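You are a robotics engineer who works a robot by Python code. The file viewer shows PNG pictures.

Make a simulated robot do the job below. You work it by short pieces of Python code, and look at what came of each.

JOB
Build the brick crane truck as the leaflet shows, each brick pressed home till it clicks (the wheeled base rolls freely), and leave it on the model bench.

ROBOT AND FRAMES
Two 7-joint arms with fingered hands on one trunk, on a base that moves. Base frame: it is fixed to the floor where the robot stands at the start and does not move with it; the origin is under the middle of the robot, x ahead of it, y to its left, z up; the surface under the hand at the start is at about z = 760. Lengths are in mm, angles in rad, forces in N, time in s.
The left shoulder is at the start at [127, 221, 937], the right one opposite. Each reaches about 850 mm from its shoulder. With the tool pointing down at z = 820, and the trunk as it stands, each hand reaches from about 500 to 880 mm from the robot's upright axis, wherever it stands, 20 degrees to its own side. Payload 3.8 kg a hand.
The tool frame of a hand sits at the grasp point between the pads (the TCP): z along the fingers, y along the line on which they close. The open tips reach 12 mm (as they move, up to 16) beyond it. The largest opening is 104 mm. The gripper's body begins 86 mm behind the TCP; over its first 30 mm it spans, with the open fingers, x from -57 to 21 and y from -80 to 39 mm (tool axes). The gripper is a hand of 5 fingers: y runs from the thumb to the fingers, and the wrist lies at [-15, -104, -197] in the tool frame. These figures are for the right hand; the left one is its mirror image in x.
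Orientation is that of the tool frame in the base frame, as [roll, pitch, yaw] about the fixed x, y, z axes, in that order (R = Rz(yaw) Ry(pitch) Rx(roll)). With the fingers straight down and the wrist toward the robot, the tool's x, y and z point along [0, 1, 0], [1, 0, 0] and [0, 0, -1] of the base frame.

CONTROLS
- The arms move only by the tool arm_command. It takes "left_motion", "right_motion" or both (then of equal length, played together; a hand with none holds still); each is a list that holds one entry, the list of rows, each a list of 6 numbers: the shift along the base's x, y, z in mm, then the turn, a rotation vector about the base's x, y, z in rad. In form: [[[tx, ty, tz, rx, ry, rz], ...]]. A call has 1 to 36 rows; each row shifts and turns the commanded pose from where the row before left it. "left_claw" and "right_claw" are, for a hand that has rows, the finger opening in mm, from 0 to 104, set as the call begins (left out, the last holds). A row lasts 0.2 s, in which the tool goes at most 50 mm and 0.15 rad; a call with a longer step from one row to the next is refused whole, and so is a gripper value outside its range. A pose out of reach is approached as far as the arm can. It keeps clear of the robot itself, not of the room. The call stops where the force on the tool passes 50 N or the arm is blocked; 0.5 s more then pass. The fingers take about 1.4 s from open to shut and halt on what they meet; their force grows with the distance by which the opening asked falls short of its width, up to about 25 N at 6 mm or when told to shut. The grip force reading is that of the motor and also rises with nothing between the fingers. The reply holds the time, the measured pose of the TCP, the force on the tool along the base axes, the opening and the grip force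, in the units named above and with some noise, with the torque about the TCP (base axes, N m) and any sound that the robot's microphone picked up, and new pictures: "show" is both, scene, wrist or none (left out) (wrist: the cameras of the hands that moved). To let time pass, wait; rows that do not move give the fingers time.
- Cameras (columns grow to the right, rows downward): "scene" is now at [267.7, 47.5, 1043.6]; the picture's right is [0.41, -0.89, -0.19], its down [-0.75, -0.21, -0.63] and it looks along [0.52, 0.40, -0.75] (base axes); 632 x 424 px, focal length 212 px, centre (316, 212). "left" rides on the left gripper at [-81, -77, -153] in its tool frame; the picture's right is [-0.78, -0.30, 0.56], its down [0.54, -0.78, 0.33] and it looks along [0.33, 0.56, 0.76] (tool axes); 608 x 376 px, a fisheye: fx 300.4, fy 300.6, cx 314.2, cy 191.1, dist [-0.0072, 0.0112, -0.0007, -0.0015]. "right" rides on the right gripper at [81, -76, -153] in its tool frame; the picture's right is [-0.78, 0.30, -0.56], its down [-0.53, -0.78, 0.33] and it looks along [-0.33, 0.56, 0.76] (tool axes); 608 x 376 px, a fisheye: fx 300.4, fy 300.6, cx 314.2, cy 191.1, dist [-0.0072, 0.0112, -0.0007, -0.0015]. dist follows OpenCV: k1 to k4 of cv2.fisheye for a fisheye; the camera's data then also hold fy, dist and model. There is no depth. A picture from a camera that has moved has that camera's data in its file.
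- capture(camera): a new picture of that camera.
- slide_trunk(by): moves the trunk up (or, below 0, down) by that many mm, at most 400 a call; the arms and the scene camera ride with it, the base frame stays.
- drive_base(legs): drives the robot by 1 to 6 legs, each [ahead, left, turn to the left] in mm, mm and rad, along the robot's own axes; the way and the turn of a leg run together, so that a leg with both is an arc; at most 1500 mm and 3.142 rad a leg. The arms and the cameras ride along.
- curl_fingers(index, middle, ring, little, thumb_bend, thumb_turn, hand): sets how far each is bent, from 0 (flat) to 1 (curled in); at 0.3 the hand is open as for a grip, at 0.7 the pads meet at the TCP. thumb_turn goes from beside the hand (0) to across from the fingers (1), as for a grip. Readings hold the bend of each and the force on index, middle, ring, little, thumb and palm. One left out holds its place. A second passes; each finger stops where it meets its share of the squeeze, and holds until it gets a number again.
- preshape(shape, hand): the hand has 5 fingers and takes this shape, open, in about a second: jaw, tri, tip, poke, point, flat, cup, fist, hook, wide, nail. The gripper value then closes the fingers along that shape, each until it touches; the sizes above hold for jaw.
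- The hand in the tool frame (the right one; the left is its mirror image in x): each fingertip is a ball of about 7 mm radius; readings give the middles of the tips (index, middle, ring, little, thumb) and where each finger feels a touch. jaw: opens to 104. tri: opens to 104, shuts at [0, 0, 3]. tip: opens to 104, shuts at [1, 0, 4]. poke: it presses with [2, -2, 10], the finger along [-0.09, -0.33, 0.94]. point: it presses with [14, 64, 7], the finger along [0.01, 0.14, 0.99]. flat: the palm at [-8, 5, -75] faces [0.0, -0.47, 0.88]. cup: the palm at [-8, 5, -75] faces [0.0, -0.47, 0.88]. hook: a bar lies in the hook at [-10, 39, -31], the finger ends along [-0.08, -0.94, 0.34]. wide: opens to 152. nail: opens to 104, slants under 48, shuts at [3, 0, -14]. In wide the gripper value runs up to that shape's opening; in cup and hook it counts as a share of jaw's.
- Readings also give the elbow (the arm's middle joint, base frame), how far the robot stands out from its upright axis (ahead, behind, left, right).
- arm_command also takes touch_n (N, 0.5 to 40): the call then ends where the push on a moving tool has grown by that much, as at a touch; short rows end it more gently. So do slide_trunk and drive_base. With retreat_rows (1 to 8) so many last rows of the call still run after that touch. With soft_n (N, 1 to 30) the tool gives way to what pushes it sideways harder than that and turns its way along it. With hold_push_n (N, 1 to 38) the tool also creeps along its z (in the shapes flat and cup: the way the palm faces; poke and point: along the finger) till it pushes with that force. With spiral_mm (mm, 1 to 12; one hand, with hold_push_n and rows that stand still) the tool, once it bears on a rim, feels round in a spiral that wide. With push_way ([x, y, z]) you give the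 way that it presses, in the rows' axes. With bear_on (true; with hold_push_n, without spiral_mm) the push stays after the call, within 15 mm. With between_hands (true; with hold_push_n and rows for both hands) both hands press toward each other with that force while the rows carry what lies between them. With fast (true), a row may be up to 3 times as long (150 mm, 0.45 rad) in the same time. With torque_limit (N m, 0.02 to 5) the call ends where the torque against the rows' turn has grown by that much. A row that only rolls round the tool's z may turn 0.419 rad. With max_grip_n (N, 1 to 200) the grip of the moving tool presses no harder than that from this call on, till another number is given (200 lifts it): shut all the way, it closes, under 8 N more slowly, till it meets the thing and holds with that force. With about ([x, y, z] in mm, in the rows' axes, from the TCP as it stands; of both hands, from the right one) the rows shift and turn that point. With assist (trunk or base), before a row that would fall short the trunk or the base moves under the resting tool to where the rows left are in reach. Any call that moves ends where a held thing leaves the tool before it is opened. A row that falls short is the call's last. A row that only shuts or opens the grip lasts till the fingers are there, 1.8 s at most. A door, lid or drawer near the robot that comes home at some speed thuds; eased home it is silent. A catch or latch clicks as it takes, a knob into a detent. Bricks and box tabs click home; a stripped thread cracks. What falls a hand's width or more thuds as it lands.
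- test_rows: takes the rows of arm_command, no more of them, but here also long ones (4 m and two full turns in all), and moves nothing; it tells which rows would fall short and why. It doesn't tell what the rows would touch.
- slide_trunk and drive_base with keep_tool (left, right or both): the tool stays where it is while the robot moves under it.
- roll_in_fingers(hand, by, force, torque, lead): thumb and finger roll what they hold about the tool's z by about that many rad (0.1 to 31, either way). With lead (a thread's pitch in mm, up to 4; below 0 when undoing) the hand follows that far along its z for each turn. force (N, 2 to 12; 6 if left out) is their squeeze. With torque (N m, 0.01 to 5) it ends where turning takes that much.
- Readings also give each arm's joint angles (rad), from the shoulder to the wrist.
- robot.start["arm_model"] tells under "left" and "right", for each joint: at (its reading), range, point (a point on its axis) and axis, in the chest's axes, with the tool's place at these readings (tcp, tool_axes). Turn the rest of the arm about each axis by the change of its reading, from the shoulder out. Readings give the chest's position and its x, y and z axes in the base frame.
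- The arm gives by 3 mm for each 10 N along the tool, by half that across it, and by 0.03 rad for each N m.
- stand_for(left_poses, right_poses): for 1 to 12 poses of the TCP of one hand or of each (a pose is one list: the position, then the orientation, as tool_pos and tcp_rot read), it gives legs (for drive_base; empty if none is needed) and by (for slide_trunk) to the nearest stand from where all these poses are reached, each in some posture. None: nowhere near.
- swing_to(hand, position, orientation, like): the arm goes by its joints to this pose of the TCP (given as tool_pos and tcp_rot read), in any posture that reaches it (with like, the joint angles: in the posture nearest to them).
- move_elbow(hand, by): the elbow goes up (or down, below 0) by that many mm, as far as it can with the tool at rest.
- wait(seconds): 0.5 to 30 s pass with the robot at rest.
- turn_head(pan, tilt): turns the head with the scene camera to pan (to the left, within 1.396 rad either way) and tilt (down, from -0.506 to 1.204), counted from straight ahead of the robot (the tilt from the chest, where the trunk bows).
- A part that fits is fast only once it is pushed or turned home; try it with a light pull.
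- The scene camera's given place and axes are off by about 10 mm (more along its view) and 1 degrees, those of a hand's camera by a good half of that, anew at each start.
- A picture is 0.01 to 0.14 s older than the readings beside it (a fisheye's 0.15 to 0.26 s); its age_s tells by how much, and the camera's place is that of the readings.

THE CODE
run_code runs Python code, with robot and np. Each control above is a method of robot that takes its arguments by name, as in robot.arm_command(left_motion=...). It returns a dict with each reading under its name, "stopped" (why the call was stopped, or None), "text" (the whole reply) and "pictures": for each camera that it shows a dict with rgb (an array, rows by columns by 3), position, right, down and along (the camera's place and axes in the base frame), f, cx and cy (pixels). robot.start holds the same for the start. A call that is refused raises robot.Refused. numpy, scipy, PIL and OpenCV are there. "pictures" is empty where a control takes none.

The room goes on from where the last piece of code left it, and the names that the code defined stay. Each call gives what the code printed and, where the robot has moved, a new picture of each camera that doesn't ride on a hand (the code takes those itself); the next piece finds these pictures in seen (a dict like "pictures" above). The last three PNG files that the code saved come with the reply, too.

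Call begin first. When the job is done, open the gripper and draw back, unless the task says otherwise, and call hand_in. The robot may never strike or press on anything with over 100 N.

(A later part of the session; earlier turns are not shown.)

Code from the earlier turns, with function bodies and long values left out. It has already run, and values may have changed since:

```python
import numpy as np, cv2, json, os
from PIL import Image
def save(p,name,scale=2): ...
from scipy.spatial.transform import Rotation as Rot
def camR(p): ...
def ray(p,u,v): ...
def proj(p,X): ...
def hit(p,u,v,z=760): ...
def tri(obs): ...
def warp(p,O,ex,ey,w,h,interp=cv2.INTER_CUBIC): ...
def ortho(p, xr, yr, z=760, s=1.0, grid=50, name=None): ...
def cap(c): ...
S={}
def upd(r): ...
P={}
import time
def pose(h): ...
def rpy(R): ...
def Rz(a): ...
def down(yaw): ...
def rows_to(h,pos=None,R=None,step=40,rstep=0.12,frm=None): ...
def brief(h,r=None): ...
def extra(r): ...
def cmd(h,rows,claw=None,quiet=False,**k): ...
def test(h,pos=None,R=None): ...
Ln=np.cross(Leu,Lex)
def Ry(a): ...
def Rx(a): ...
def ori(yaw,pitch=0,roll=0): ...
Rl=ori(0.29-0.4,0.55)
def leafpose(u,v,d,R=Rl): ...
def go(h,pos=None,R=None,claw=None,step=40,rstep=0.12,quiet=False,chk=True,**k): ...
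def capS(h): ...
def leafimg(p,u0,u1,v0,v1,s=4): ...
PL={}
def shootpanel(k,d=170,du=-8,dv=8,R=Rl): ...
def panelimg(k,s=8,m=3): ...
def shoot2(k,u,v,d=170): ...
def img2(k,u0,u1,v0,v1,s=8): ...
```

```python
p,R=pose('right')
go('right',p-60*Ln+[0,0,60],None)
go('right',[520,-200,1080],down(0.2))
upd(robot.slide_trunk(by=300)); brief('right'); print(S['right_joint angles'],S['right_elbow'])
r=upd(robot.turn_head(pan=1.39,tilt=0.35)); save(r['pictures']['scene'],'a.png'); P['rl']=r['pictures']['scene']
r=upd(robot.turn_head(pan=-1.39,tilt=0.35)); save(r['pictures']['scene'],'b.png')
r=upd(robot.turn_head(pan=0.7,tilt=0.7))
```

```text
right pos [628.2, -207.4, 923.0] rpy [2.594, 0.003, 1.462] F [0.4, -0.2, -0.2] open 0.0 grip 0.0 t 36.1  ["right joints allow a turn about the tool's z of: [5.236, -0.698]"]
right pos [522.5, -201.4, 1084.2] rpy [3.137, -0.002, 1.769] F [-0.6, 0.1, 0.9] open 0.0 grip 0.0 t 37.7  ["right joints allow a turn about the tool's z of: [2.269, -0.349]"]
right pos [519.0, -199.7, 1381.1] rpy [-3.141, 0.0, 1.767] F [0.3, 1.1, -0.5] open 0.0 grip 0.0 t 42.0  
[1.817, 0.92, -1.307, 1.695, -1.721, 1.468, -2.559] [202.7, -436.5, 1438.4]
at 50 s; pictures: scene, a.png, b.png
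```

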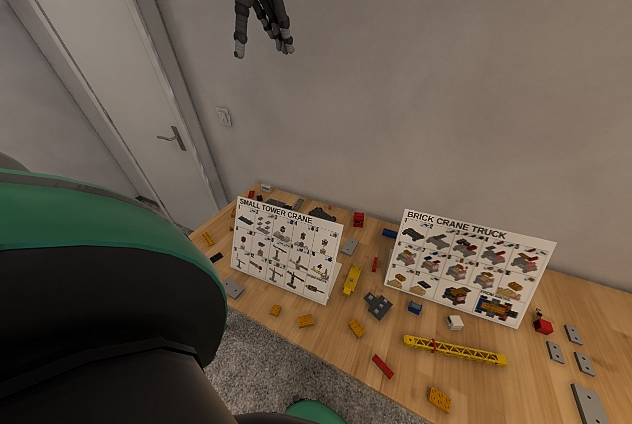

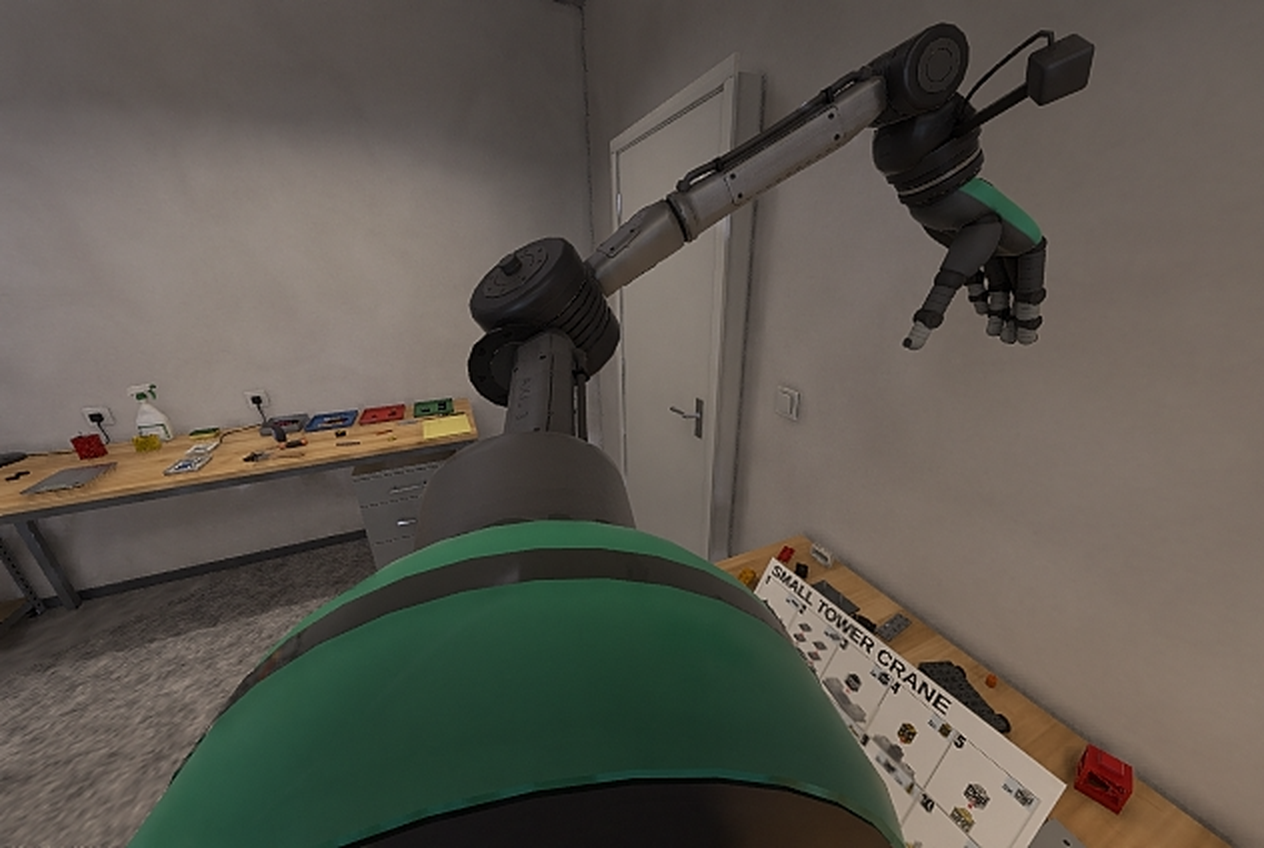

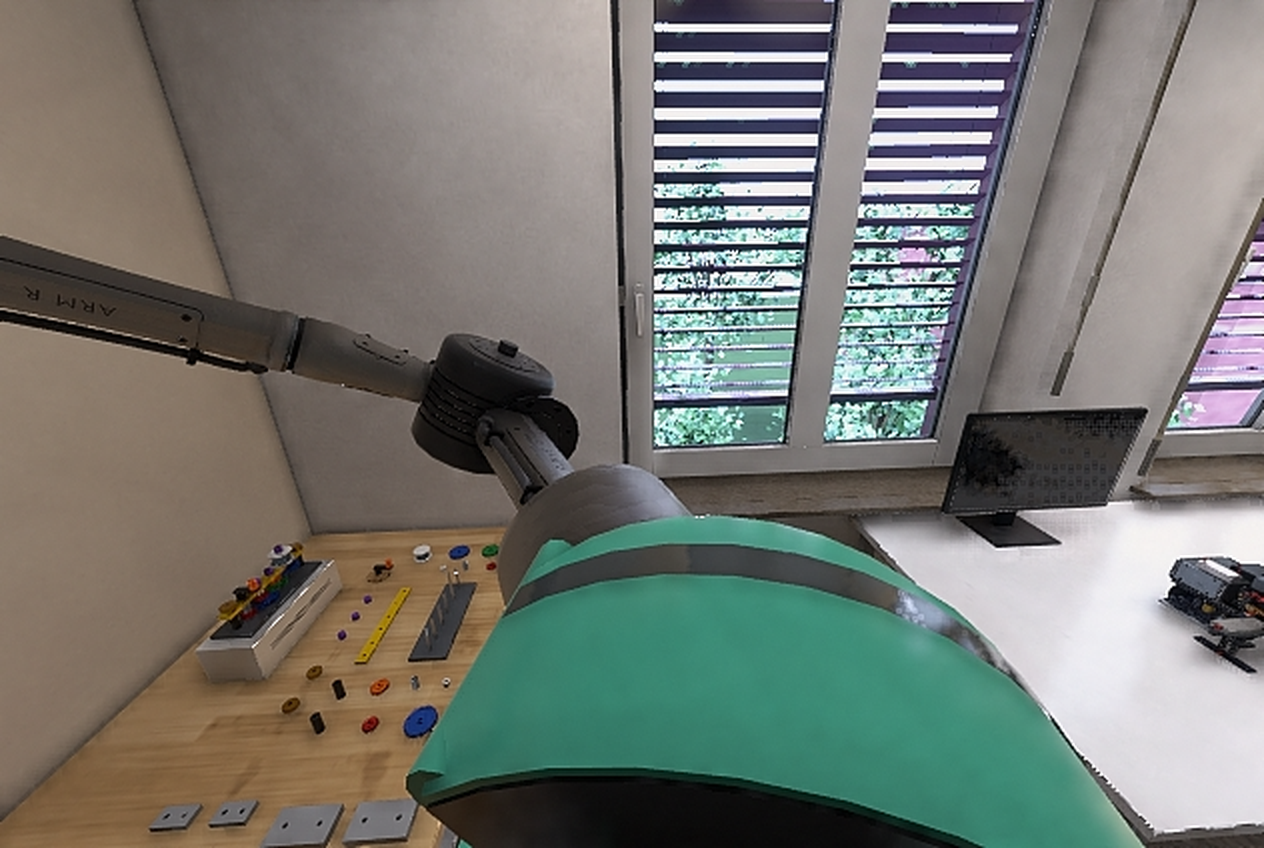

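```python
r=upd(robot.turn_head(pan=-1.39,tilt=0.35)); p=r['pictures']['scene']
print('desk',hit(p,1150/2,840/2,740),hit(p,852/2,515/2,740),hit(p,1263/2,835/2,740))
upd(robot.turn_head(pan=0.3,tilt=0.7))
upd(robot.slide_trunk(by=-200))
Rv=ori(0.25,-0.35)
print(test('right',[760,-100,1170],Rv)['text'][:200])
print(test('left',[560,640,1170],Rv)['text'][:200])
print(S['chest position'],S['right_tool_pos'],S['left_tool_pos'])
```

```text
desk [-679.571 -626.876  740.   ] [ -504.738 -1510.124   740.   ] [-854.606 -665.317  740.   ]
right hand would fall short: row 5, 6, 7 (row 5: joint 7 at its end (1 is at the shoulder); short by 24.0 mm and 0.035 rad; no clear posture reaches the last pose from here; it does with the base 200.
left hand would fall short: row 6, 7 (row 6: the arm is stretched; short by 24.0 mm and 0.035 rad; no clear posture reaches the last pose from here; it does with the base 71.0 mm ahead and 71.0 to the
[0.1, 1.2, 1179.9] [518.7, -201.2, 1184.7] [411.3, 457.3, 1275.6]
at 57 s; pictures: scene
```

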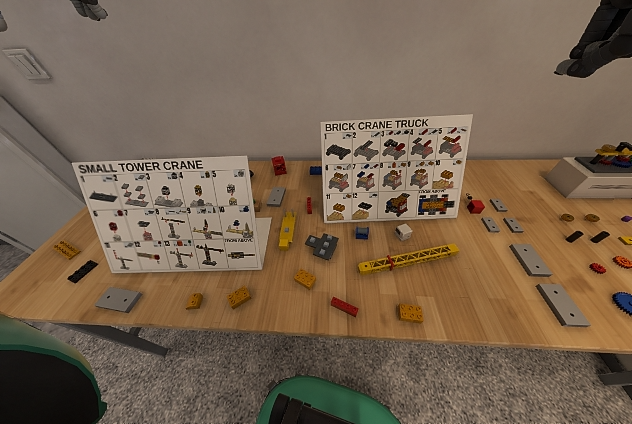

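```python
AM={h:{k:np.array(v) for k,v in robot.start['arm_model'][h].items()} for h in('left','right')}
def chest():
    return np.array(S['chest position'],float),np.array(S['chest axes'],float).T
def rotm(a,t):
    K=np.array([[0,-a[2],a[1]],[a[2],0,-a[0]],[-a[1],a[0],0]]); return np.eye(3)+np.sin(t)*K+(1-np.cos(t))*K@K
for h in AM: AM[h]['axis']=AM[h]['axis']/np.linalg.norm(AM[h]['axis'],axis=1,keepdims=True)
def fk(h,q,ch=None):
    m=AM[h]; c,C=ch or chest(); R=C.copy(); t=c.copy(); pts=[];ax=[]
    for i in range(7):
        pts.append(R@m['point'][i]+t); ax.append(R@m['axis'][i])
        Ri=rotm(m['axis'][i],q[i]-m['at'][i]); t=t+R@(m['point'][i]-Ri@m['point'][i]); R=R@Ri
    return R@m['tcp']+t,R@m['tool_axes'].T,np.array(pts),np.array(ax)
for h in AM:
    p,R,pts,ax=fk(h,S[h+'_joint angles']); print(p,pose(h)[0],Rot.from_matrix(R@pose(h)[1].T).as_rotvec()); print(pts,S[h+'_elbow'])
HB=0.25
ea=np.array([np.cos(HB),np.sin(HB),0]); eb=np.array([-np.sin(HB),np.cos(HB),0])
def B(a,b,z): return a*ea+b*eb+np.array([0,0,z])
def toB(p): p=np.asarray(p,float); return np.array([p@ea,p@eb,p[2]])
def rob():
    x,y,hd=S['robot x, y, heading']; return np.array([x,y,0.]),hd
def drive_to(a,b,hd=HB,**k):
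    p,h0=rob(); d=B(a,b,0)-p; legs=[]
    if abs(hd-h0)>0.02: legs.append([0,0,float(hd-h0)]); h0=hd
    dl=Rz(-h0)@d
    if np.linalg.norm(dl)>3: legs.append([float(dl[0]),float(dl[1]),0])
    if not legs: return
    r=upd(robot.drive_base(legs=legs,**k)); print('robot',toB(rob()[0]),rob()[1],r['stopped'],extra(r)); return r
upd(robot.slide_trunk(by=100))
r=drive_to(-80,0)
r=drive_to(-80,650)
r=upd(robot.turn_head(pan=0,tilt=0.7)); save(r['pictures']['scene'],'a.png'); P['m1']=r['pictures']['scene']
print(r['text'])
```

```text
[ 409.343  458.545 1276.95 ] [ 411.3  457.3 1275.6] [-0.001 -0.     0.001]
[[  39.481  153.2   1175.715]
 [  39.478  222.2   1175.713]
 [  34.133  306.24  1199.854]
 [  45.124  498.762 1273.832]
 [ 127.802  509.926 1344.047]
 [ 305.191  473.612 1474.294]
 [ 338.18   473.607 1430.346]] [44.9, 498.6, 1276.2]
[ 516.613 -199.024 1185.159] [ 518.7 -201.2 1184.7] [ 0.002 -0.001  0.001]
[[  39.47  -151.    1175.616]
 [  39.474 -220.    1175.618]
 [  92.03  -290.068 1177.646]
 [ 233.945 -438.573 1199.212]
 [ 307.122 -386.447 1260.956]
 [ 416.415 -234.329 1381.974]
 [ 448.995 -227.834 1338.202]] [236.7, -438.4, 1200.9]
robot [-79.773   4.475   0.   ] 0.249 None []
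robot [-80.227 643.349   0.   ] 0.25 None []
clock: 67.1
left_tool_pos: [50.4, 1150.7, 1373.6]
left_tcp_rot: [3.141, -0.001, 1.819]
left_wrist_force: [0.4, 0.4, 0.6]
left_moment: [0.05, 0.01, 0.01]
left_opening: 103.8
left_grip_force: 0.0
left_shape: jaw
left_bend: [0.3, 0.3, 0.3, 0.3, 0.3, 0.97]
left_finger forces: [0.1, 0.1, 0.0, 0.0, 0.0, 0.0]
left_fingertips: [[-5.2, 57.6, 3.2], [10.8, 58.7, 3.8], [28.3, 60.1, -0.1], [42.9, 57.2, -19.3], [0.0, -58.7, 1.4]]
left_joint angles: [0.164, 1.941, 0.424, 1.557, 1.895, -1.463, 0.136]
left_elbow: [-330.2, 1085.4, 1396.1]
right_tool_pos: [315.7, 537.8, 1283.0]
right_tcp_rot: [3.141, 0.006, 2.018]
right_wrist_force: [0.5, 0.1, 0.1]
right_moment: [-0.02, 0.01, 0.02]
right_opening: 0.0
right_grip_force: 0.1
right_shape: fist
right_bend: [1.0, 1.0, 1.0, 1.0, 0.86, 0.84]
right_finger forces: [0.1, 0.0, 0.0, 0.1, 0.0, 0.0]
right_fingertips: [[4.6, -6.6, -57.1], [-9.3, -6.8, -57.0], [-24.3, -10.9, -62.2], [-37.0, -10.0, -67.3], [19.8, 17.7, -20.1]]
right_joint angles: [1.627, 0.871, -0.997, 1.724, -1.852, 1.628, -2.576]
right_elbow: [90.4, 246.6, 1295.7]
trunk travel left (down, up): [-348.0, 108.0]
robot x, y, heading: [-236.9, 603.4, 0.25]
stands out: [565.0, 374.0, 554.0, 507.0]
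chest position: [-256.9, 600.1, 1277.7]
chest axes: [[0.9683, 0.2475, -0.0327], [-0.2476, 0.9689, 0.0001], [0.0317, 0.008, 0.9995]]
head pan, tilt: [-0.002, 0.702]
at 67 s; pictures: scene, a.png
```

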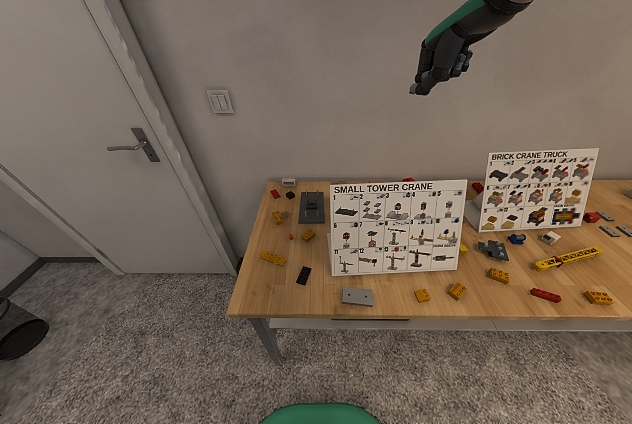

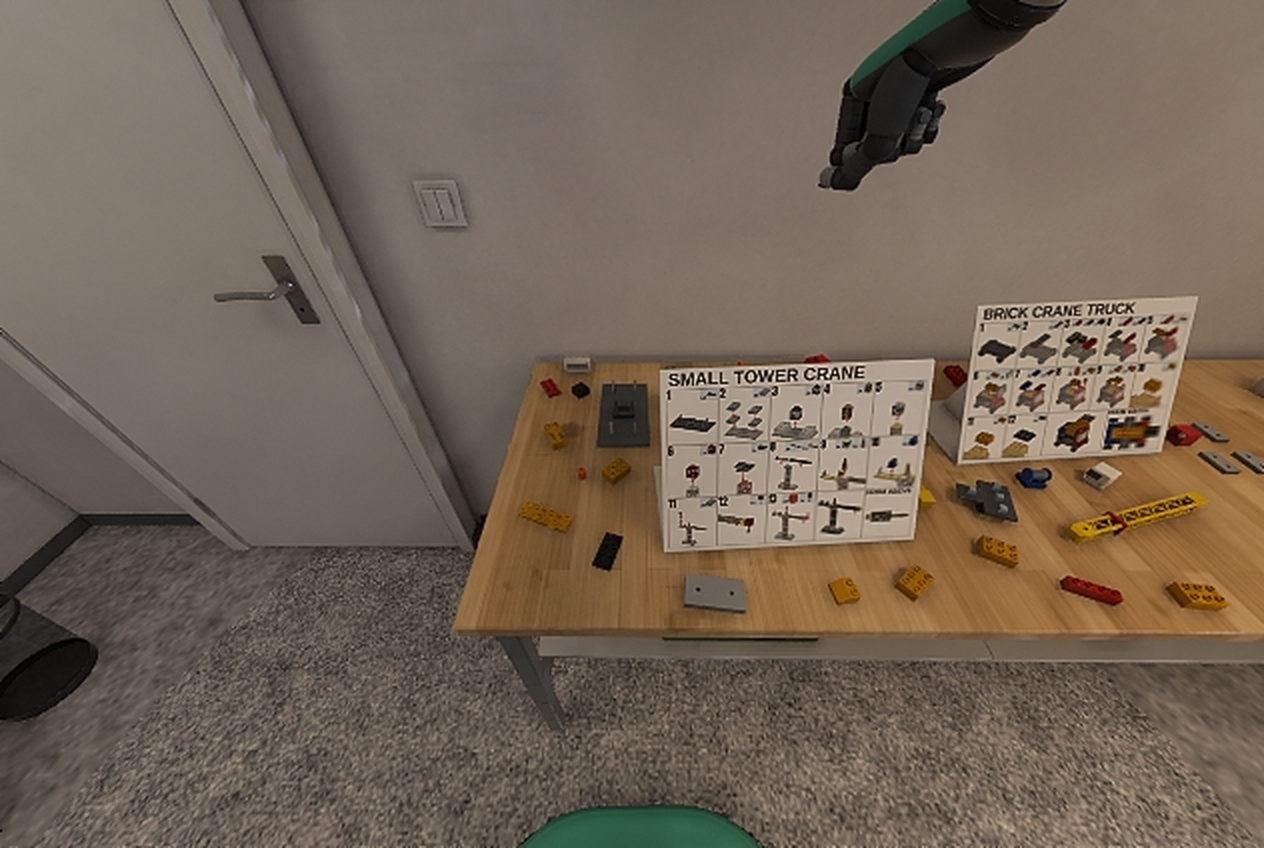

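```python
def ortho(p,ar,br,z=760,s=1.0,grid=50,name=None,gain=1.0):
    w=int((br[1]-br[0])*s);h=int((ar[1]-ar[0])*s)
    im=warp(p,B(ar[1],br[1],z),-eb/s,-ea/s,w,h)
    im=np.ascontiguousarray((255*np.clip(im/255.*gain,0,1)**0.75).astype(np.uint8))
    if grid:
        for x in np.arange(np.ceil(ar[0]/grid)*grid,ar[1],grid):
            i=int(round((ar[1]-x)*s)); cv2.putText(im,str(int(x)),(2,i+4),0,0.45,(0,255,255),1)
            for y in np.arange(np.ceil(br[0]/grid)*grid,br[1],grid):
                cv2.circle(im,(int(round((br[1]-y)*s)),i),1,(0,255,255),-1)
        for y in np.arange(np.ceil(br[0]/grid)*grid,br[1],grid):
            j=int(round((br[1]-y)*s)); cv2.putText(im,str(int(y)),(j-12,12),0,0.45,(0,255,255),1)
    if name: Image.fromarray(im).save(name)
    return im
r=drive_to(0,650)
print(toB(pose('right')[0]))
Rv=ori(HB+0.3,0.0)
print(test('right',B(690,560,1180),Rv)['text'][:200])
go('right',B(690,560,1180),Rv)
p=capS('right'); P['m2']=p; save(p,'a.png')
ortho(p,(450,1020),(150,1000),s=1.6,name='b.png')
```

```text
robot [ -0.174 651.29    0.   ] 0.245 None []
[ 520.151  449.796 1282.   ]
every row is in reach
right fingertips at the last pose, as now bent (base frame): [[521.0, 714.0, 1238.0], [528.0, 701.0, 1238.0], [533.0, 686.0, 1243.0], [539.0, 676.0, 1248.0], [533.0, 739.0, 1201.
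right pos [529.3, 714.1, 1180.5] rpy [3.141, -0.003, 2.117] F [-0.5, -0.2, -0.4] open 0.0 grip 0.0 t 71.2  ["right joints allow a turn about the tool's z of: [1.047, 0.0]"]
at 71 s; pictures: scene, a.png, b.png
```

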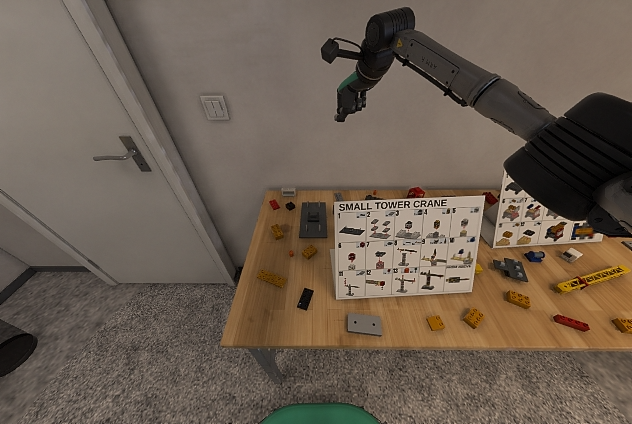

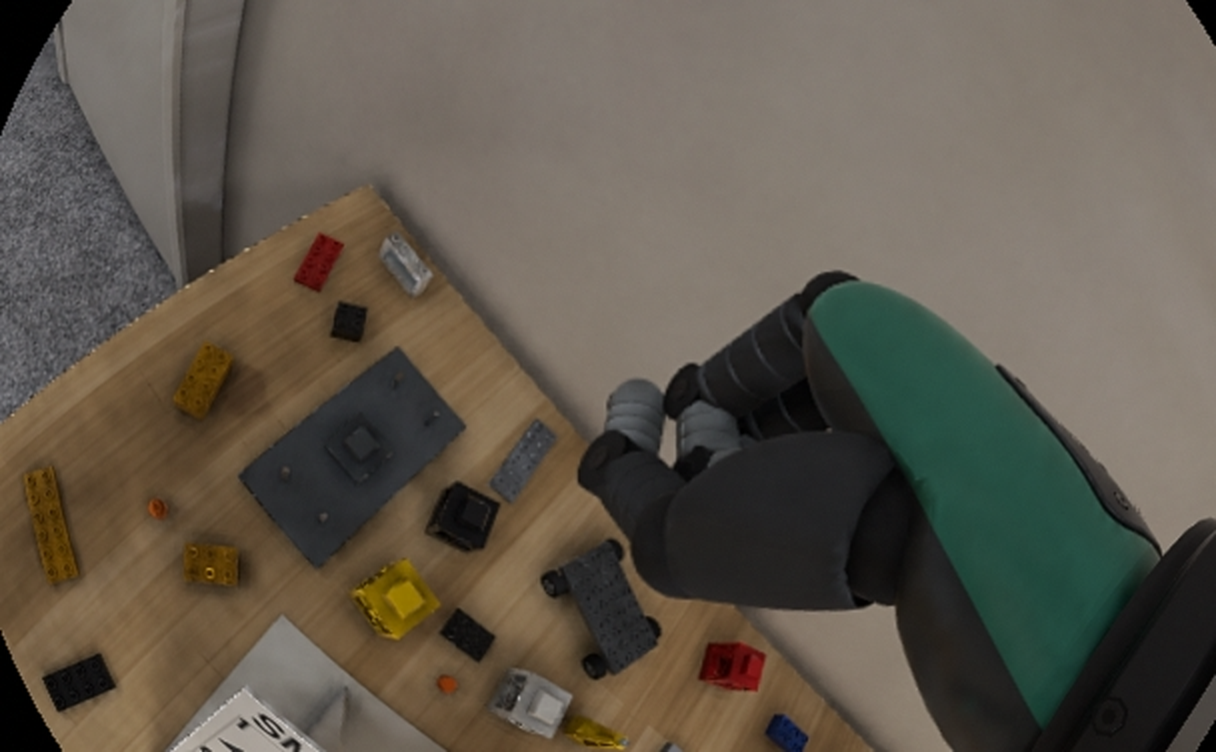

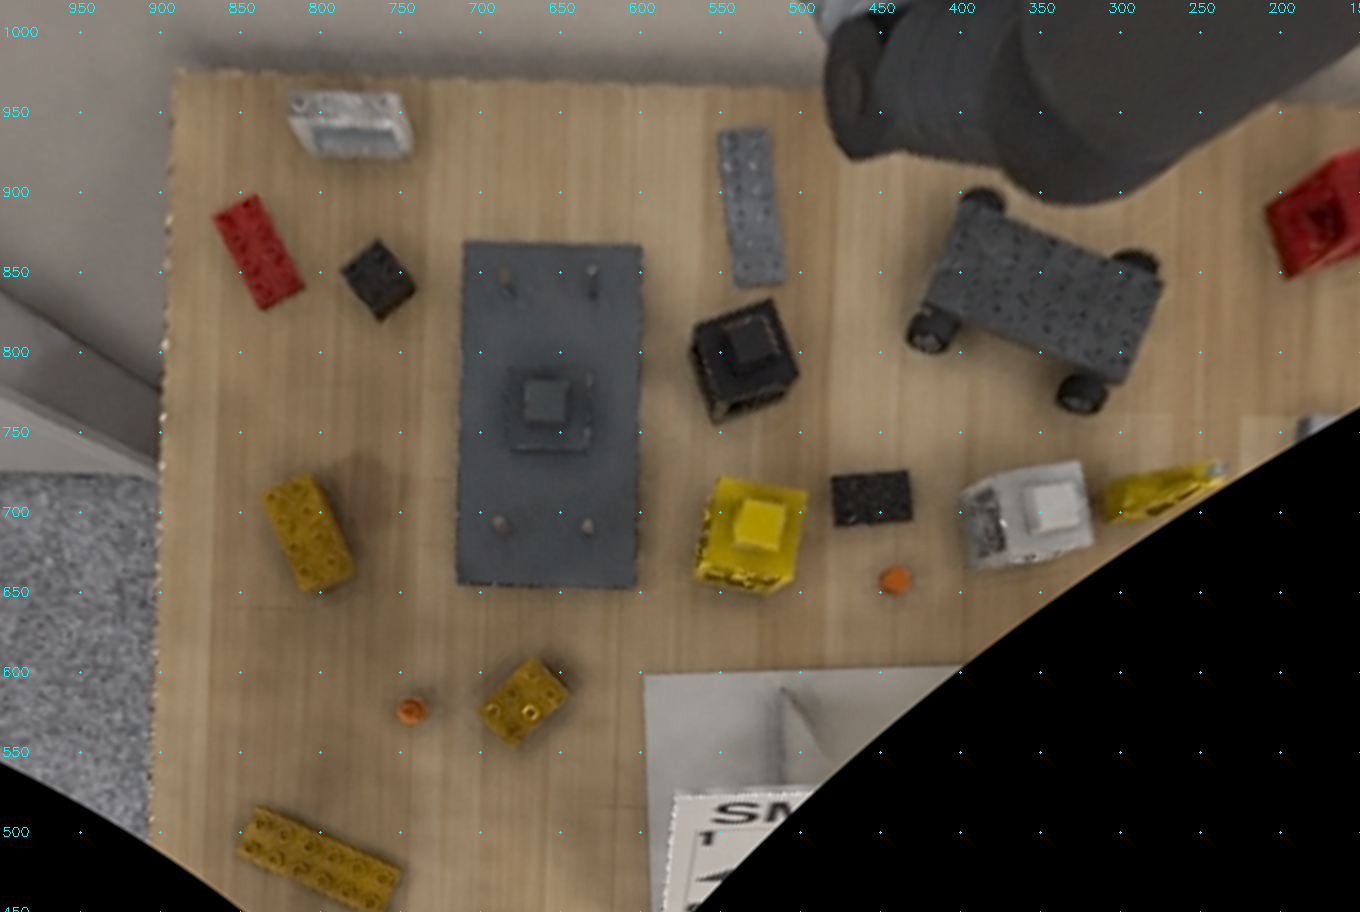

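```python
from scipy.optimize import least_squares
def ik(h,pos,R,q0,ch=None,margin=0.05,w0=0.5):
    rg=AM[h]['range']; lo=rg[:,0]+margin; hi=rg[:,1]-margin
    q0=np.clip(q0,lo+1e-4,hi-1e-4); ch=ch or chest()
    def f(q):
        p,Rr,pts,ax=fk(h,q,ch)
        return np.r_[p-pos,200*Rot.from_matrix(Rr@R.T).as_rotvec(),w0*(q-q0)]
    def J(q):
        p,Rr,pts,ax=fk(h,q,ch)
        return np.vstack([np.cross(ax,p-pts).T,200*ax.T,w0*np.eye(7)])
    s=least_squares(f,q0,J,bounds=(lo,hi),max_nfev=60)
    return s.x,np.linalg.norm(s.fun[:6])
go('right',B(520,420,1200),down(HB+0.3))
print(toB(pose('left')[0]))
go('left',B(520,900,1250),down(HB-0.3))
upd(robot.preshape(shape='fist',hand='left'))
r=drive_to(0,50)
for a,b,z,yaw in [(850,150,1100,-0.9),(820,150,1100,-0.7),(800,150,1150,-0.7),(780,150,1150,-0.5)]:
    print(a,b,z,yaw,test('left',B(a,b,z),down(HB+yaw))['text'].split('\n')[0][:250])
print(S['chest position'],S['left_joint angles'])
```

```text
right pos [398.7, 535.3, 1199.1] rpy [3.137, 0.0, 2.122] F [-0.3, 0.2, 1.1] open 0.0 grip 0.1 t 72.9  ["right joints allow a turn about the tool's z of: [2.618, -0.175]"]
[ 411.01  1106.823 1374.5  ]
left pos [284.2, 1004.9, 1248.6] rpy [-3.138, -0.003, 1.521] F [-0.8, -0.3, 0.9] open 103.8 grip 0.0 t 75.3  ["left joints allow a turn about the tool's z of: [1.571, -1.745]"]
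robot [-2.809 49.225  0.   ] 0.231 None []
850 150 1100 -0.9 left hand would fall short: row 5, 6, 7, 8, 9, 10 (row 5: joint 1, 2 at its end (1 is at the shoulder); short by 33.0 mm and 0.052 rad; no clear posture reaches the last pose from here; it does with the base 200.0 mm ahead and 0.0 to the left; with a
820 150 1100 -0.7 left hand would fall short: row 5, 6, 7, 8, 9, 10 (row 5: joint 1, 2 at its end (1 is at the shoulder); short by 15.0 mm and 0.017 rad; no clear posture reaches the last pose from here; it does with the base 200.0 mm ahead and 0.0 to the left; with a
800 150 1150 -0.7 left hand would fall short: row 5, 6, 7, 8, 9 (row 5: joint 1, 2 at its end (1 is at the shoulder); short by 25.0 mm and 0.035 rad; no clear posture reaches the last pose from here; it does with the base 200.0 mm ahead and 0.0 to the left; with assis
780 150 1150 -0.5 left hand would fall short: row 5, 6, 7, 8 (row 5: joint 1, 2 at its end (1 is at the shoulder); short by 34.0 mm and 0.017 rad; no clear posture reaches the last pose from here; it does with the base 200.0 mm ahead and 0.0 to the left; with assist t
[-35.2, 46.6, 1277.9] [-0.421, 2.272, 0.607, 1.721, 2.033, -0.887, 0.26]
at 81 s; pictures: scene
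```

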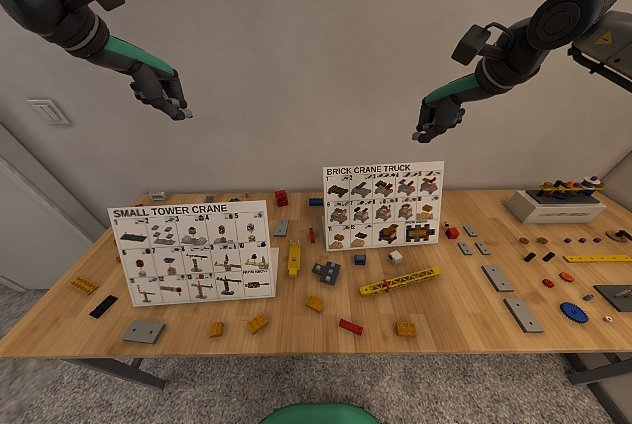

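```python
TR=[]
def rec():
    p,hd=rob(); c,C=chest(); cl=Rz(-hd)@(c-p); Cl=Rz(-hd)@C
    TR.append((-S['trunk travel left (down, up)'][0],cl[0],cl[2],np.arctan2(-Cl[2,0],Cl[0,0]))); print(np.round(TR[-1],3),S['stands out'])
drive_to(-60,50)
go('left',B(480,380,1330),down(HB-0.3)); go('right',B(480,-250,1330),down(HB+0.3))
r=upd(robot.turn_head(pan=0,tilt=1.2)); save(r['pictures']['scene'],'a.png',1.5); P['d1']=r['pictures']['scene']; rec()
for i in range(2):
    upd(robot.slide_trunk(by=-100)); rec()
P['d2']=cap('scene'); save(P['d2'],'b.png',1.5)
upd(robot.slide_trunk(by=-50)); rec()
print(toB(pose('left')[0]),toB(pose('right')[0]))
```

```text
robot [-61.876  52.335   0.   ] 0.235 None []
left pos [375.1, 486.0, 1328.7] rpy [3.138, 0.002, 1.52] F [0.0, 0.7, 0.1] open 0.0 grip 0.2 t 83.6  ["left joints allow a turn about the tool's z of: [1.047, -1.745]"]
right pos [527.1, -122.8, 1331.3] rpy [-3.141, -0.002, 2.125] F [-0.2, 0.9, -0.6] open 0.0 grip 0.0 t 84.9  ["right joints allow a turn about the tool's z of: [2.094, 0.0]"]
[ 348.     -19.597 1277.9      0.033] [594.0, 382.0, 509.0, 508.0]
[ 248.       2.578 1175.6      0.114] [592.0, 382.0, 525.0, 518.0]
[ 148.      41.439 1069.8      0.248] [592.0, 382.0, 539.0, 529.0]
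[  98.      65.912 1012.4      0.333] [593.0, 382.0, 545.0, 531.0]
[ 481.89   379.579 1080.9  ] [ 478.869 -251.079 1082.6  ]
at 91 s; pictures: scene, a.png, b.png
```

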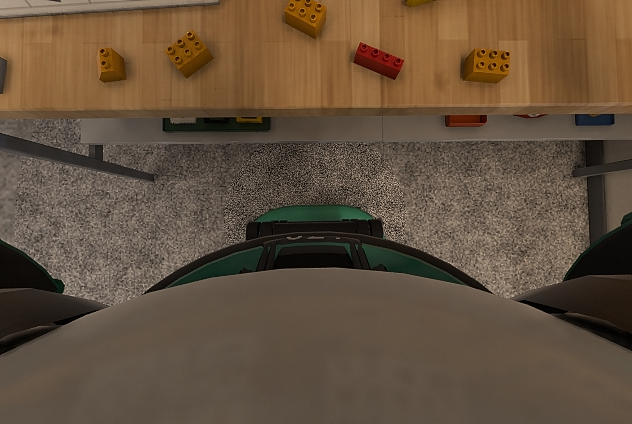

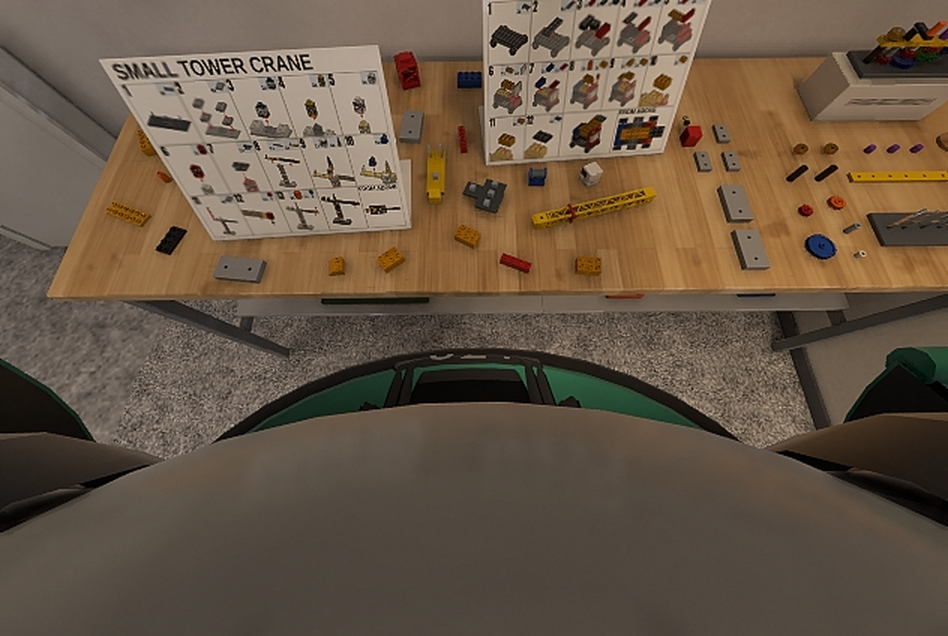

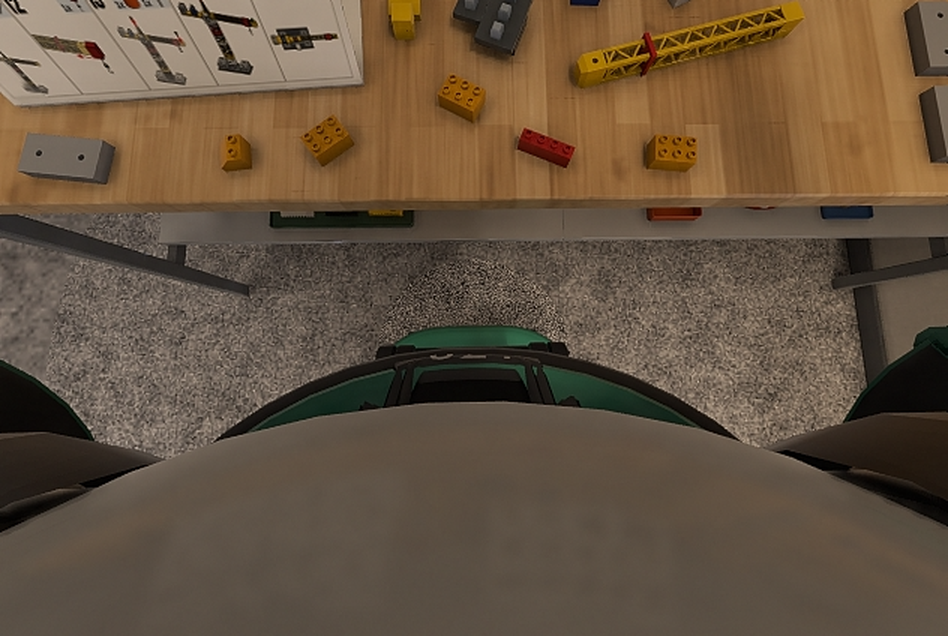

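```python
p3=seen['scene']
X,e=tri([(P['d1'],322/1.5,303/1.5),(P['d2'],271/1.5,226/1.5),(p3,163,131),(P['m1'],663/2,638/2)]); print(toB(X),e)
X,e=tri([(P['d1'],543/1.5,309/1.5),(P['d2'],564/1.5,240/1.5),(p3,383,142),(P['m1'],991/2,660/2)]); print('shelf edge',toB(X),e)
for z in (200,250,300,350): print(z,toB(hit(P['d2'],474/1.5,326/1.5,z))[0]+62,toB(hit(p3,316,205,z))[0]+62,toB(hit(P['m1'],320,402.5,z))[0]+80)
print('edge',toB(hit(p3,316,111,760)),toB(hit(P['d2'],316,203/1.5,760)))
print(toB(p3['position']))
```

```text
[437.822 569.248 350.75 ] [array([-0.2, -0.4]), array([-0.2,  0. ]), array([ 0.5, -0.2]), array([0.1, 0.6])]
shelf edge [ 395.597 -192.121  336.466] [array([-0.4,  1.7]), array([ 0.3, -1. ]), array([ 0.5, -1.6]), array([-0. ,  0.2])]
200 245.4801850899569 244.58427332272663 238.48333342513817
250 240.57006795799197 241.03021393969078 233.18266683690186
300 235.65995082602703 237.476154556655 227.88200024866555
350 230.7498336940621 233.92209517361914 222.58133366042924
edge [283.367  47.001 760.   ] [283.115  46.969 760.   ]
[ 120.673   50.206 1071.   ]
at 91 s; pictures: none, as the robot has not moved
```

```python
TRd=np.array([[50,90,952.5,0.428],[98,65.9,1012.4,0.333],[148,41.4,1069.8,0.248],[248,2.6,1175.6,0.114],[348,-19.6,1277.9,0.033]])
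TRp=[np.polyfit(TRd[:,0],TRd[:,i],3) for i in(1,2,3)]
def chest_at(a,b,hd,t):
    x,z,pt=[np.polyval(c,t) for c in TRp]
    return B(a,b,0)+Rz(hd)@np.array([x,0,z]),Rz(hd)@Ry(pt)
def trunk(): return -S['trunk travel left (down, up)'][0]
# obstacles: leaflet rectangles (bench coords) 
RECT=[(np.array([598,5,762.]),np.array([19,-420,0.]),np.array([144,7,273.])),
      (np.array([425,598,762.]),np.array([8,-422,0.]),np.array([142,3,273.]))]
print(toB([373.6,274.4,765]),toB([512,316,1037]),toB([399,718,1029]),toB([579,148,770]),toB([716,196,1035]),toB([699,-251,775]))
MB=np.stack([ea,eb,[0,0,1.]])
def clearance(pts,rad):
    q=pts@MB.T; d=985-q[:,0]
    for o,u,v in RECT:
        s=np.clip((q-o)@u/(u@u),0,1); t=np.clip((q-o)@v/(v@v),0,1)
        d=np.minimum(d,np.linalg.norm(q-o-s[:,None]*u-t[:,None]*v,axis=1))
    return d-rad
def body(h,q,ch):
    p,R,pts,ax=fk(h,q,ch); sg=1 if h=='right' else -1
    L=[];Rd=[]
    for A,Bq,r0,r1 in[(pts[1],pts[3],70,65),(pts[3],pts[4],65,45),(pts[4],pts[5],40,35)]:
        for t in np.linspace(0,1,6): L.append(A+(Bq-A)*t);Rd.append(r0+(r1-r0)*t)
    for pt,r in[((-15,-104,-197),50),((-15,-70,-150),48),((-17,-20,-105),48),((-17,25,-70),42),((81,-76,-165),35),((-10,30,-25),30),((0,-35,-30),22)]:
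        L.append(p+R@(np.array(pt,float)*[sg,1,1]));Rd.append(r)
    return np.array(L),np.array(Rd),pts
def selfclear(h,q,ch):
    L,Rd,pts=body(h,q,ch); c,C=ch; l=(L[4:]-c)@C
    # trunk as a capsule, head as a ball
    zc=np.clip(l[:,2],-450,0); d=np.sqrt((l[:,0]-10)**2+(l[:,1]*0.85)**2+(l[:,2]-zc)**2)-130-Rd[4:]
    d2=np.linalg.norm(l-[50,0,190],axis=1)-115-Rd[4:]
    return min(d.min(),d2.min())
rng=np.random.default_rng(0)
def solve(h,pos,R,ch=None,n=12,q0=None,need=25):
    ch=ch or chest(); rg=AM[h]['range']; out=[]
    for k in range(n):
        qi=q0 if (k==0 and q0 is not None) else rg[:,0]+(rg[:,1]-rg[:,0])*rng.uniform(0.15,0.85,7)
        q,e=ik(h,pos,R,np.array(qi,float),ch,w0=0.3)
        if e>1.5: continue
        L,Rd,pts=body(h,q,ch); cl=clearance(L,Rd).min(); sc=selfclear(h,q,ch)
        tb=((L[:18,2]-Rd[:18])-830+np.maximum(0,265-L[:18]@ea-Rd[:18])*3).min()
        mg=np.minimum(q-rg[:,0],rg[:,1]-q).min()
        if cl>need and sc>0 and tb>0: out.append((mg,cl,q))
    out.sort(key=lambda x:-x[0]); return out
ch=chest_at(-200,-200,HB,100)
t0=time.time()
for h,b in(('right',-370),('left',-30)):
    for yaw in np.arange(-2.4,2.5,0.4):
        o=solve(h,B(400,b,800),down(HB+yaw),ch,n=10)
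        print(h,round(yaw,1),len(o),[ (round(x[0],2),np.round(x[2],2).tolist()) for x in o[:1]])
print(time.time()-t0)
```

```text
[429.873 173.439 765.   ] [ 574.263  179.505 1037.   ] [ 564.232  596.965 1029.   ] [597.616   0.152 770.   ] [ 742.232   12.766 1035.   ] [ 615.171 -416.132  775.   ]
right -2.4 3 [(np.float64(0.05), [2.17, 0.18, -2.17, 0.94, -1.1, 1.96, -0.15])]
right -2.0 4 [(np.float64(0.05), [2.14, 0.29, -1.99, 1.17, -1.44, 1.96, -0.37])]
right -1.6 4 [(np.float64(0.05), [2.07, 0.42, -1.82, 1.41, 1.39, -1.96, 2.51])]
right -1.2 5 [(np.float64(0.05), [1.9, 0.56, -1.58, 1.63, 1.05, -1.96, 2.17])]
right -0.8 9 [(np.float64(0.44), [2.22, 0.65, -1.96, 1.81, -1.97, 1.56, -1.17])]
right -0.4 9 [(np.float64(0.43), [1.76, 0.84, -1.43, 1.93, 0.86, -1.57, 1.46])]
right -0.0 8 [(np.float64(0.55), [1.42, 0.89, -1.03, 1.96, 0.83, -1.44, 0.93])]
right 0.4 8 [(np.float64(0.6), [1.2, 0.84, -0.73, 1.91, 0.97, -1.36, 0.38])]
right 0.8 8 [(np.float64(0.73), [1.56, 0.99, -1.16, 1.78, 1.46, -1.08, -0.07])]
right 1.2 8 [(np.float64(0.86), [1.67, 0.94, -1.27, 1.59, 1.8, -1.14, -0.64])]
right 1.6 5 [(np.float64(0.53), [1.54, 0.76, -1.03, 1.37, 1.82, -1.48, -1.06])]
right 2.0 8 [(np.float64(0.46), [1.89, 0.66, -1.57, 1.12, -0.93, 1.54, 1.59])]
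right 2.4 5 [(np.float64(0.25), [1.98, 0.48, -1.76, 0.89, -0.83, 1.76, 1.18])]
left -2.4 5 [(np.float64(0.29), [2.06, 0.46, -1.96, 0.89, -0.68, 1.71, 1.12])]
left -2.0 9 [(np.float64(0.56), [2.08, 0.64, -1.91, 1.13, -0.68, 1.45, 1.5])]
left -1.6 7 [(np.float64(0.71), [1.83, 0.83, -1.49, 1.37, -1.04, 1.3, 2.0])]
left -1.2 7 [(np.float64(0.69), [1.39, 0.84, -0.88, 1.59, 1.6, -1.32, -0.61])]
left -0.8 10 [(np.float64(0.73), [1.85, 1.03, -1.52, 1.78, 1.59, -0.94, -0.07])]
left -0.4 8 [(np.float64(0.6), [1.19, 0.84, -0.72, 1.91, 0.97, -1.36, 0.38])]
left -0.0 8 [(np.float64(0.48), [1.26, 0.8, -0.83, 1.96, 0.74, -1.53, 0.85])]
left 0.4 8 [(np.float64(0.49), [1.88, 0.84, -1.56, 1.93, -2.23, 1.52, -1.64])]
left 0.8 9 [(np.float64(0.47), [2.25, 0.64, -2.0, 1.81, -1.95, 1.54, -1.16])]
left 1.2 3 [(np.float64(0.05), [1.9, 0.56, -1.58, 1.63, -2.09, 1.96, -0.97])]
left 1.6 2 [(np.float64(0.05), [2.07, 0.42, -1.82, 1.41, -1.76, 1.96, -0.63])]
left 2.0 4 [(np.float64(0.21), [2.33, 0.16, -2.36, 1.17, -1.12, 1.76, -0.43])]
left 2.4 5 [(np.float64(0.05), [2.17, 0.18, -2.17, 0.94, -1.11, 1.96, -0.15])]
3.936678171157837
at 91 s; pictures: none, as the robot has not moved
```

```python
upd(robot.slide_trunk(by=130))
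drive_to(-200,-200)
upd(robot.turn_head(pan=0,tilt=0.75))
def rel(x,y,z):
    p,hd=rob(); return p+Rz(hd)@np.array([x,y,z])
QH=np.array([1.35,0.9,-0.9,1.85,1.1,-1.4,0.6])
for h,sg in(('right',-1),('left',1)):
    pos=rel(520,sg*220,1150); R=down(rob()[1]-sg*0.4)
    q,e=ik(h,pos,R,QH); print(q,e)
    r=upd(robot.swing_to(hand=h,position=pos.tolist(),orientation=rpy(R),like=q.tolist())); brief(h,r); print(S[h+'_joint angles'])
```

```text
robot [-197.87  -199.343    0.   ] 0.227 None []
[ 1.55   0.943 -0.763  1.797  1.373 -1.651  0.338] 0.0008241268357562564
right pos [414.3, -337.9, 1150.0] rpy [3.138, 0.004, 2.196] F [0.1, -0.1, -0.4] open 0.0 grip 0.1 t 102.9  []
[1.625, 0.986, -0.867, 1.803, 1.417, -1.595, 0.351]
[ 1.555  0.928 -0.768  1.792  1.369 -1.651  0.341] 0.0008341551251001346
left pos [314.6, 91.2, 1150.6] rpy [3.139, -0.001, 1.399] F [0.1, 0.4, -0.1] open 0.0 grip 0.0 t 106.7  []
[1.621, 0.963, -0.855, 1.789, 1.41, -1.606, 0.349]
at 107 s; pictures: scene
```

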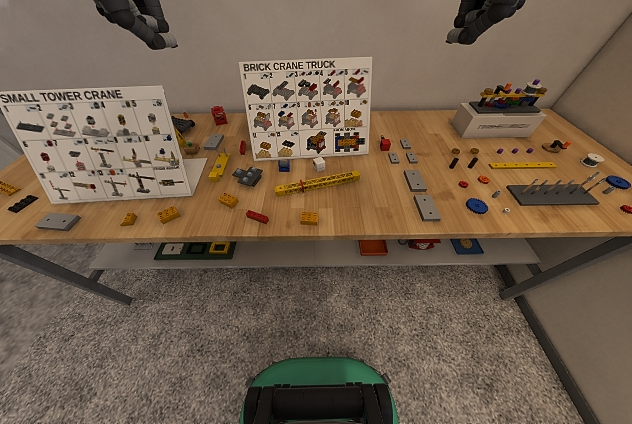

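```python
go('left',B(250,120,1230),down(HB),quiet=True)
upd(robot.slide_trunk(by=-100))
def snap(h,n=1,wait=0.3):
    time.sleep(wait)
    ps=[cap(h) for _ in range(n)]
    p=dict(ps[0]); 
    if n>1:
        p['rgb']=np.clip(np.mean([q['rgb'] for q in ps],0)+0.5,0,255).astype(np.uint8)
        for k in('position','right','down','along'): p[k]=np.mean([q[k] for q in ps],0)
    p['cam']=h; p['robot']=list(S['robot x, y, heading'])
    if h!='scene': p['tool']=pose(h)
    return p
CAL={'right':[],'left':[]}
lst=[(400,-330,980,0.3,0,0),(420,-250,900,0.0,0.0,0),(450,-150,900,-0.5,0.0,0),(400,-200,950,-0.6,0.3,0.2),(430,-300,880,0.2,0.45,0),(380,-300,880,0.8,0.0,0),(420,-250,900,1.4,0.0,0),(450,-330,960,1.5,0.3,-0.2),(450,-300,900,0.9,-0.25,0.2),(350,-200,860,0.4,0.0,-0.3),(450,-200,980,0.5,-0.2,0.3),(330,-300,1000,0.1,0.3,0.0)]
for a,b,z,y,pt,ro in lst:
    try:
        go('right',B(a,b,z),ori(HB+y,pt,ro),quiet=True); upd(robot.wait(seconds=0.5)); CAL['right'].append(snap('right',3,0))
    except RuntimeError as e: print(a,b,z,y,str(e)[:100])
print(len(CAL['right']))
Image.fromarray(np.vstack([np.hstack([CAL['right'][i*2+j]['rgb'] for j in range(2)]) for i in range(2)])).save('a.png')
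for p in CAL['right'][:4]:
    tp,tR=p['tool']; print(tR.T@(p['position']-tp),(tR.T@camR(p)).T.ravel())
```

```text
12
[  79.758  -75.238 -152.291] [-0.776  0.298 -0.556 -0.535 -0.777  0.332 -0.333  0.555  0.762]
[  82.387  -76.331 -153.079] [-0.775  0.297 -0.557 -0.535 -0.777  0.33  -0.335  0.555  0.762]
[  83.537  -76.606 -153.216] [-0.775  0.298 -0.557 -0.536 -0.776  0.332 -0.334  0.556  0.762]
[  82.398  -76.869 -153.944] [-0.776  0.296 -0.557 -0.535 -0.777  0.333 -0.334  0.556  0.761]
at 135 s; pictures: scene, a.png
```

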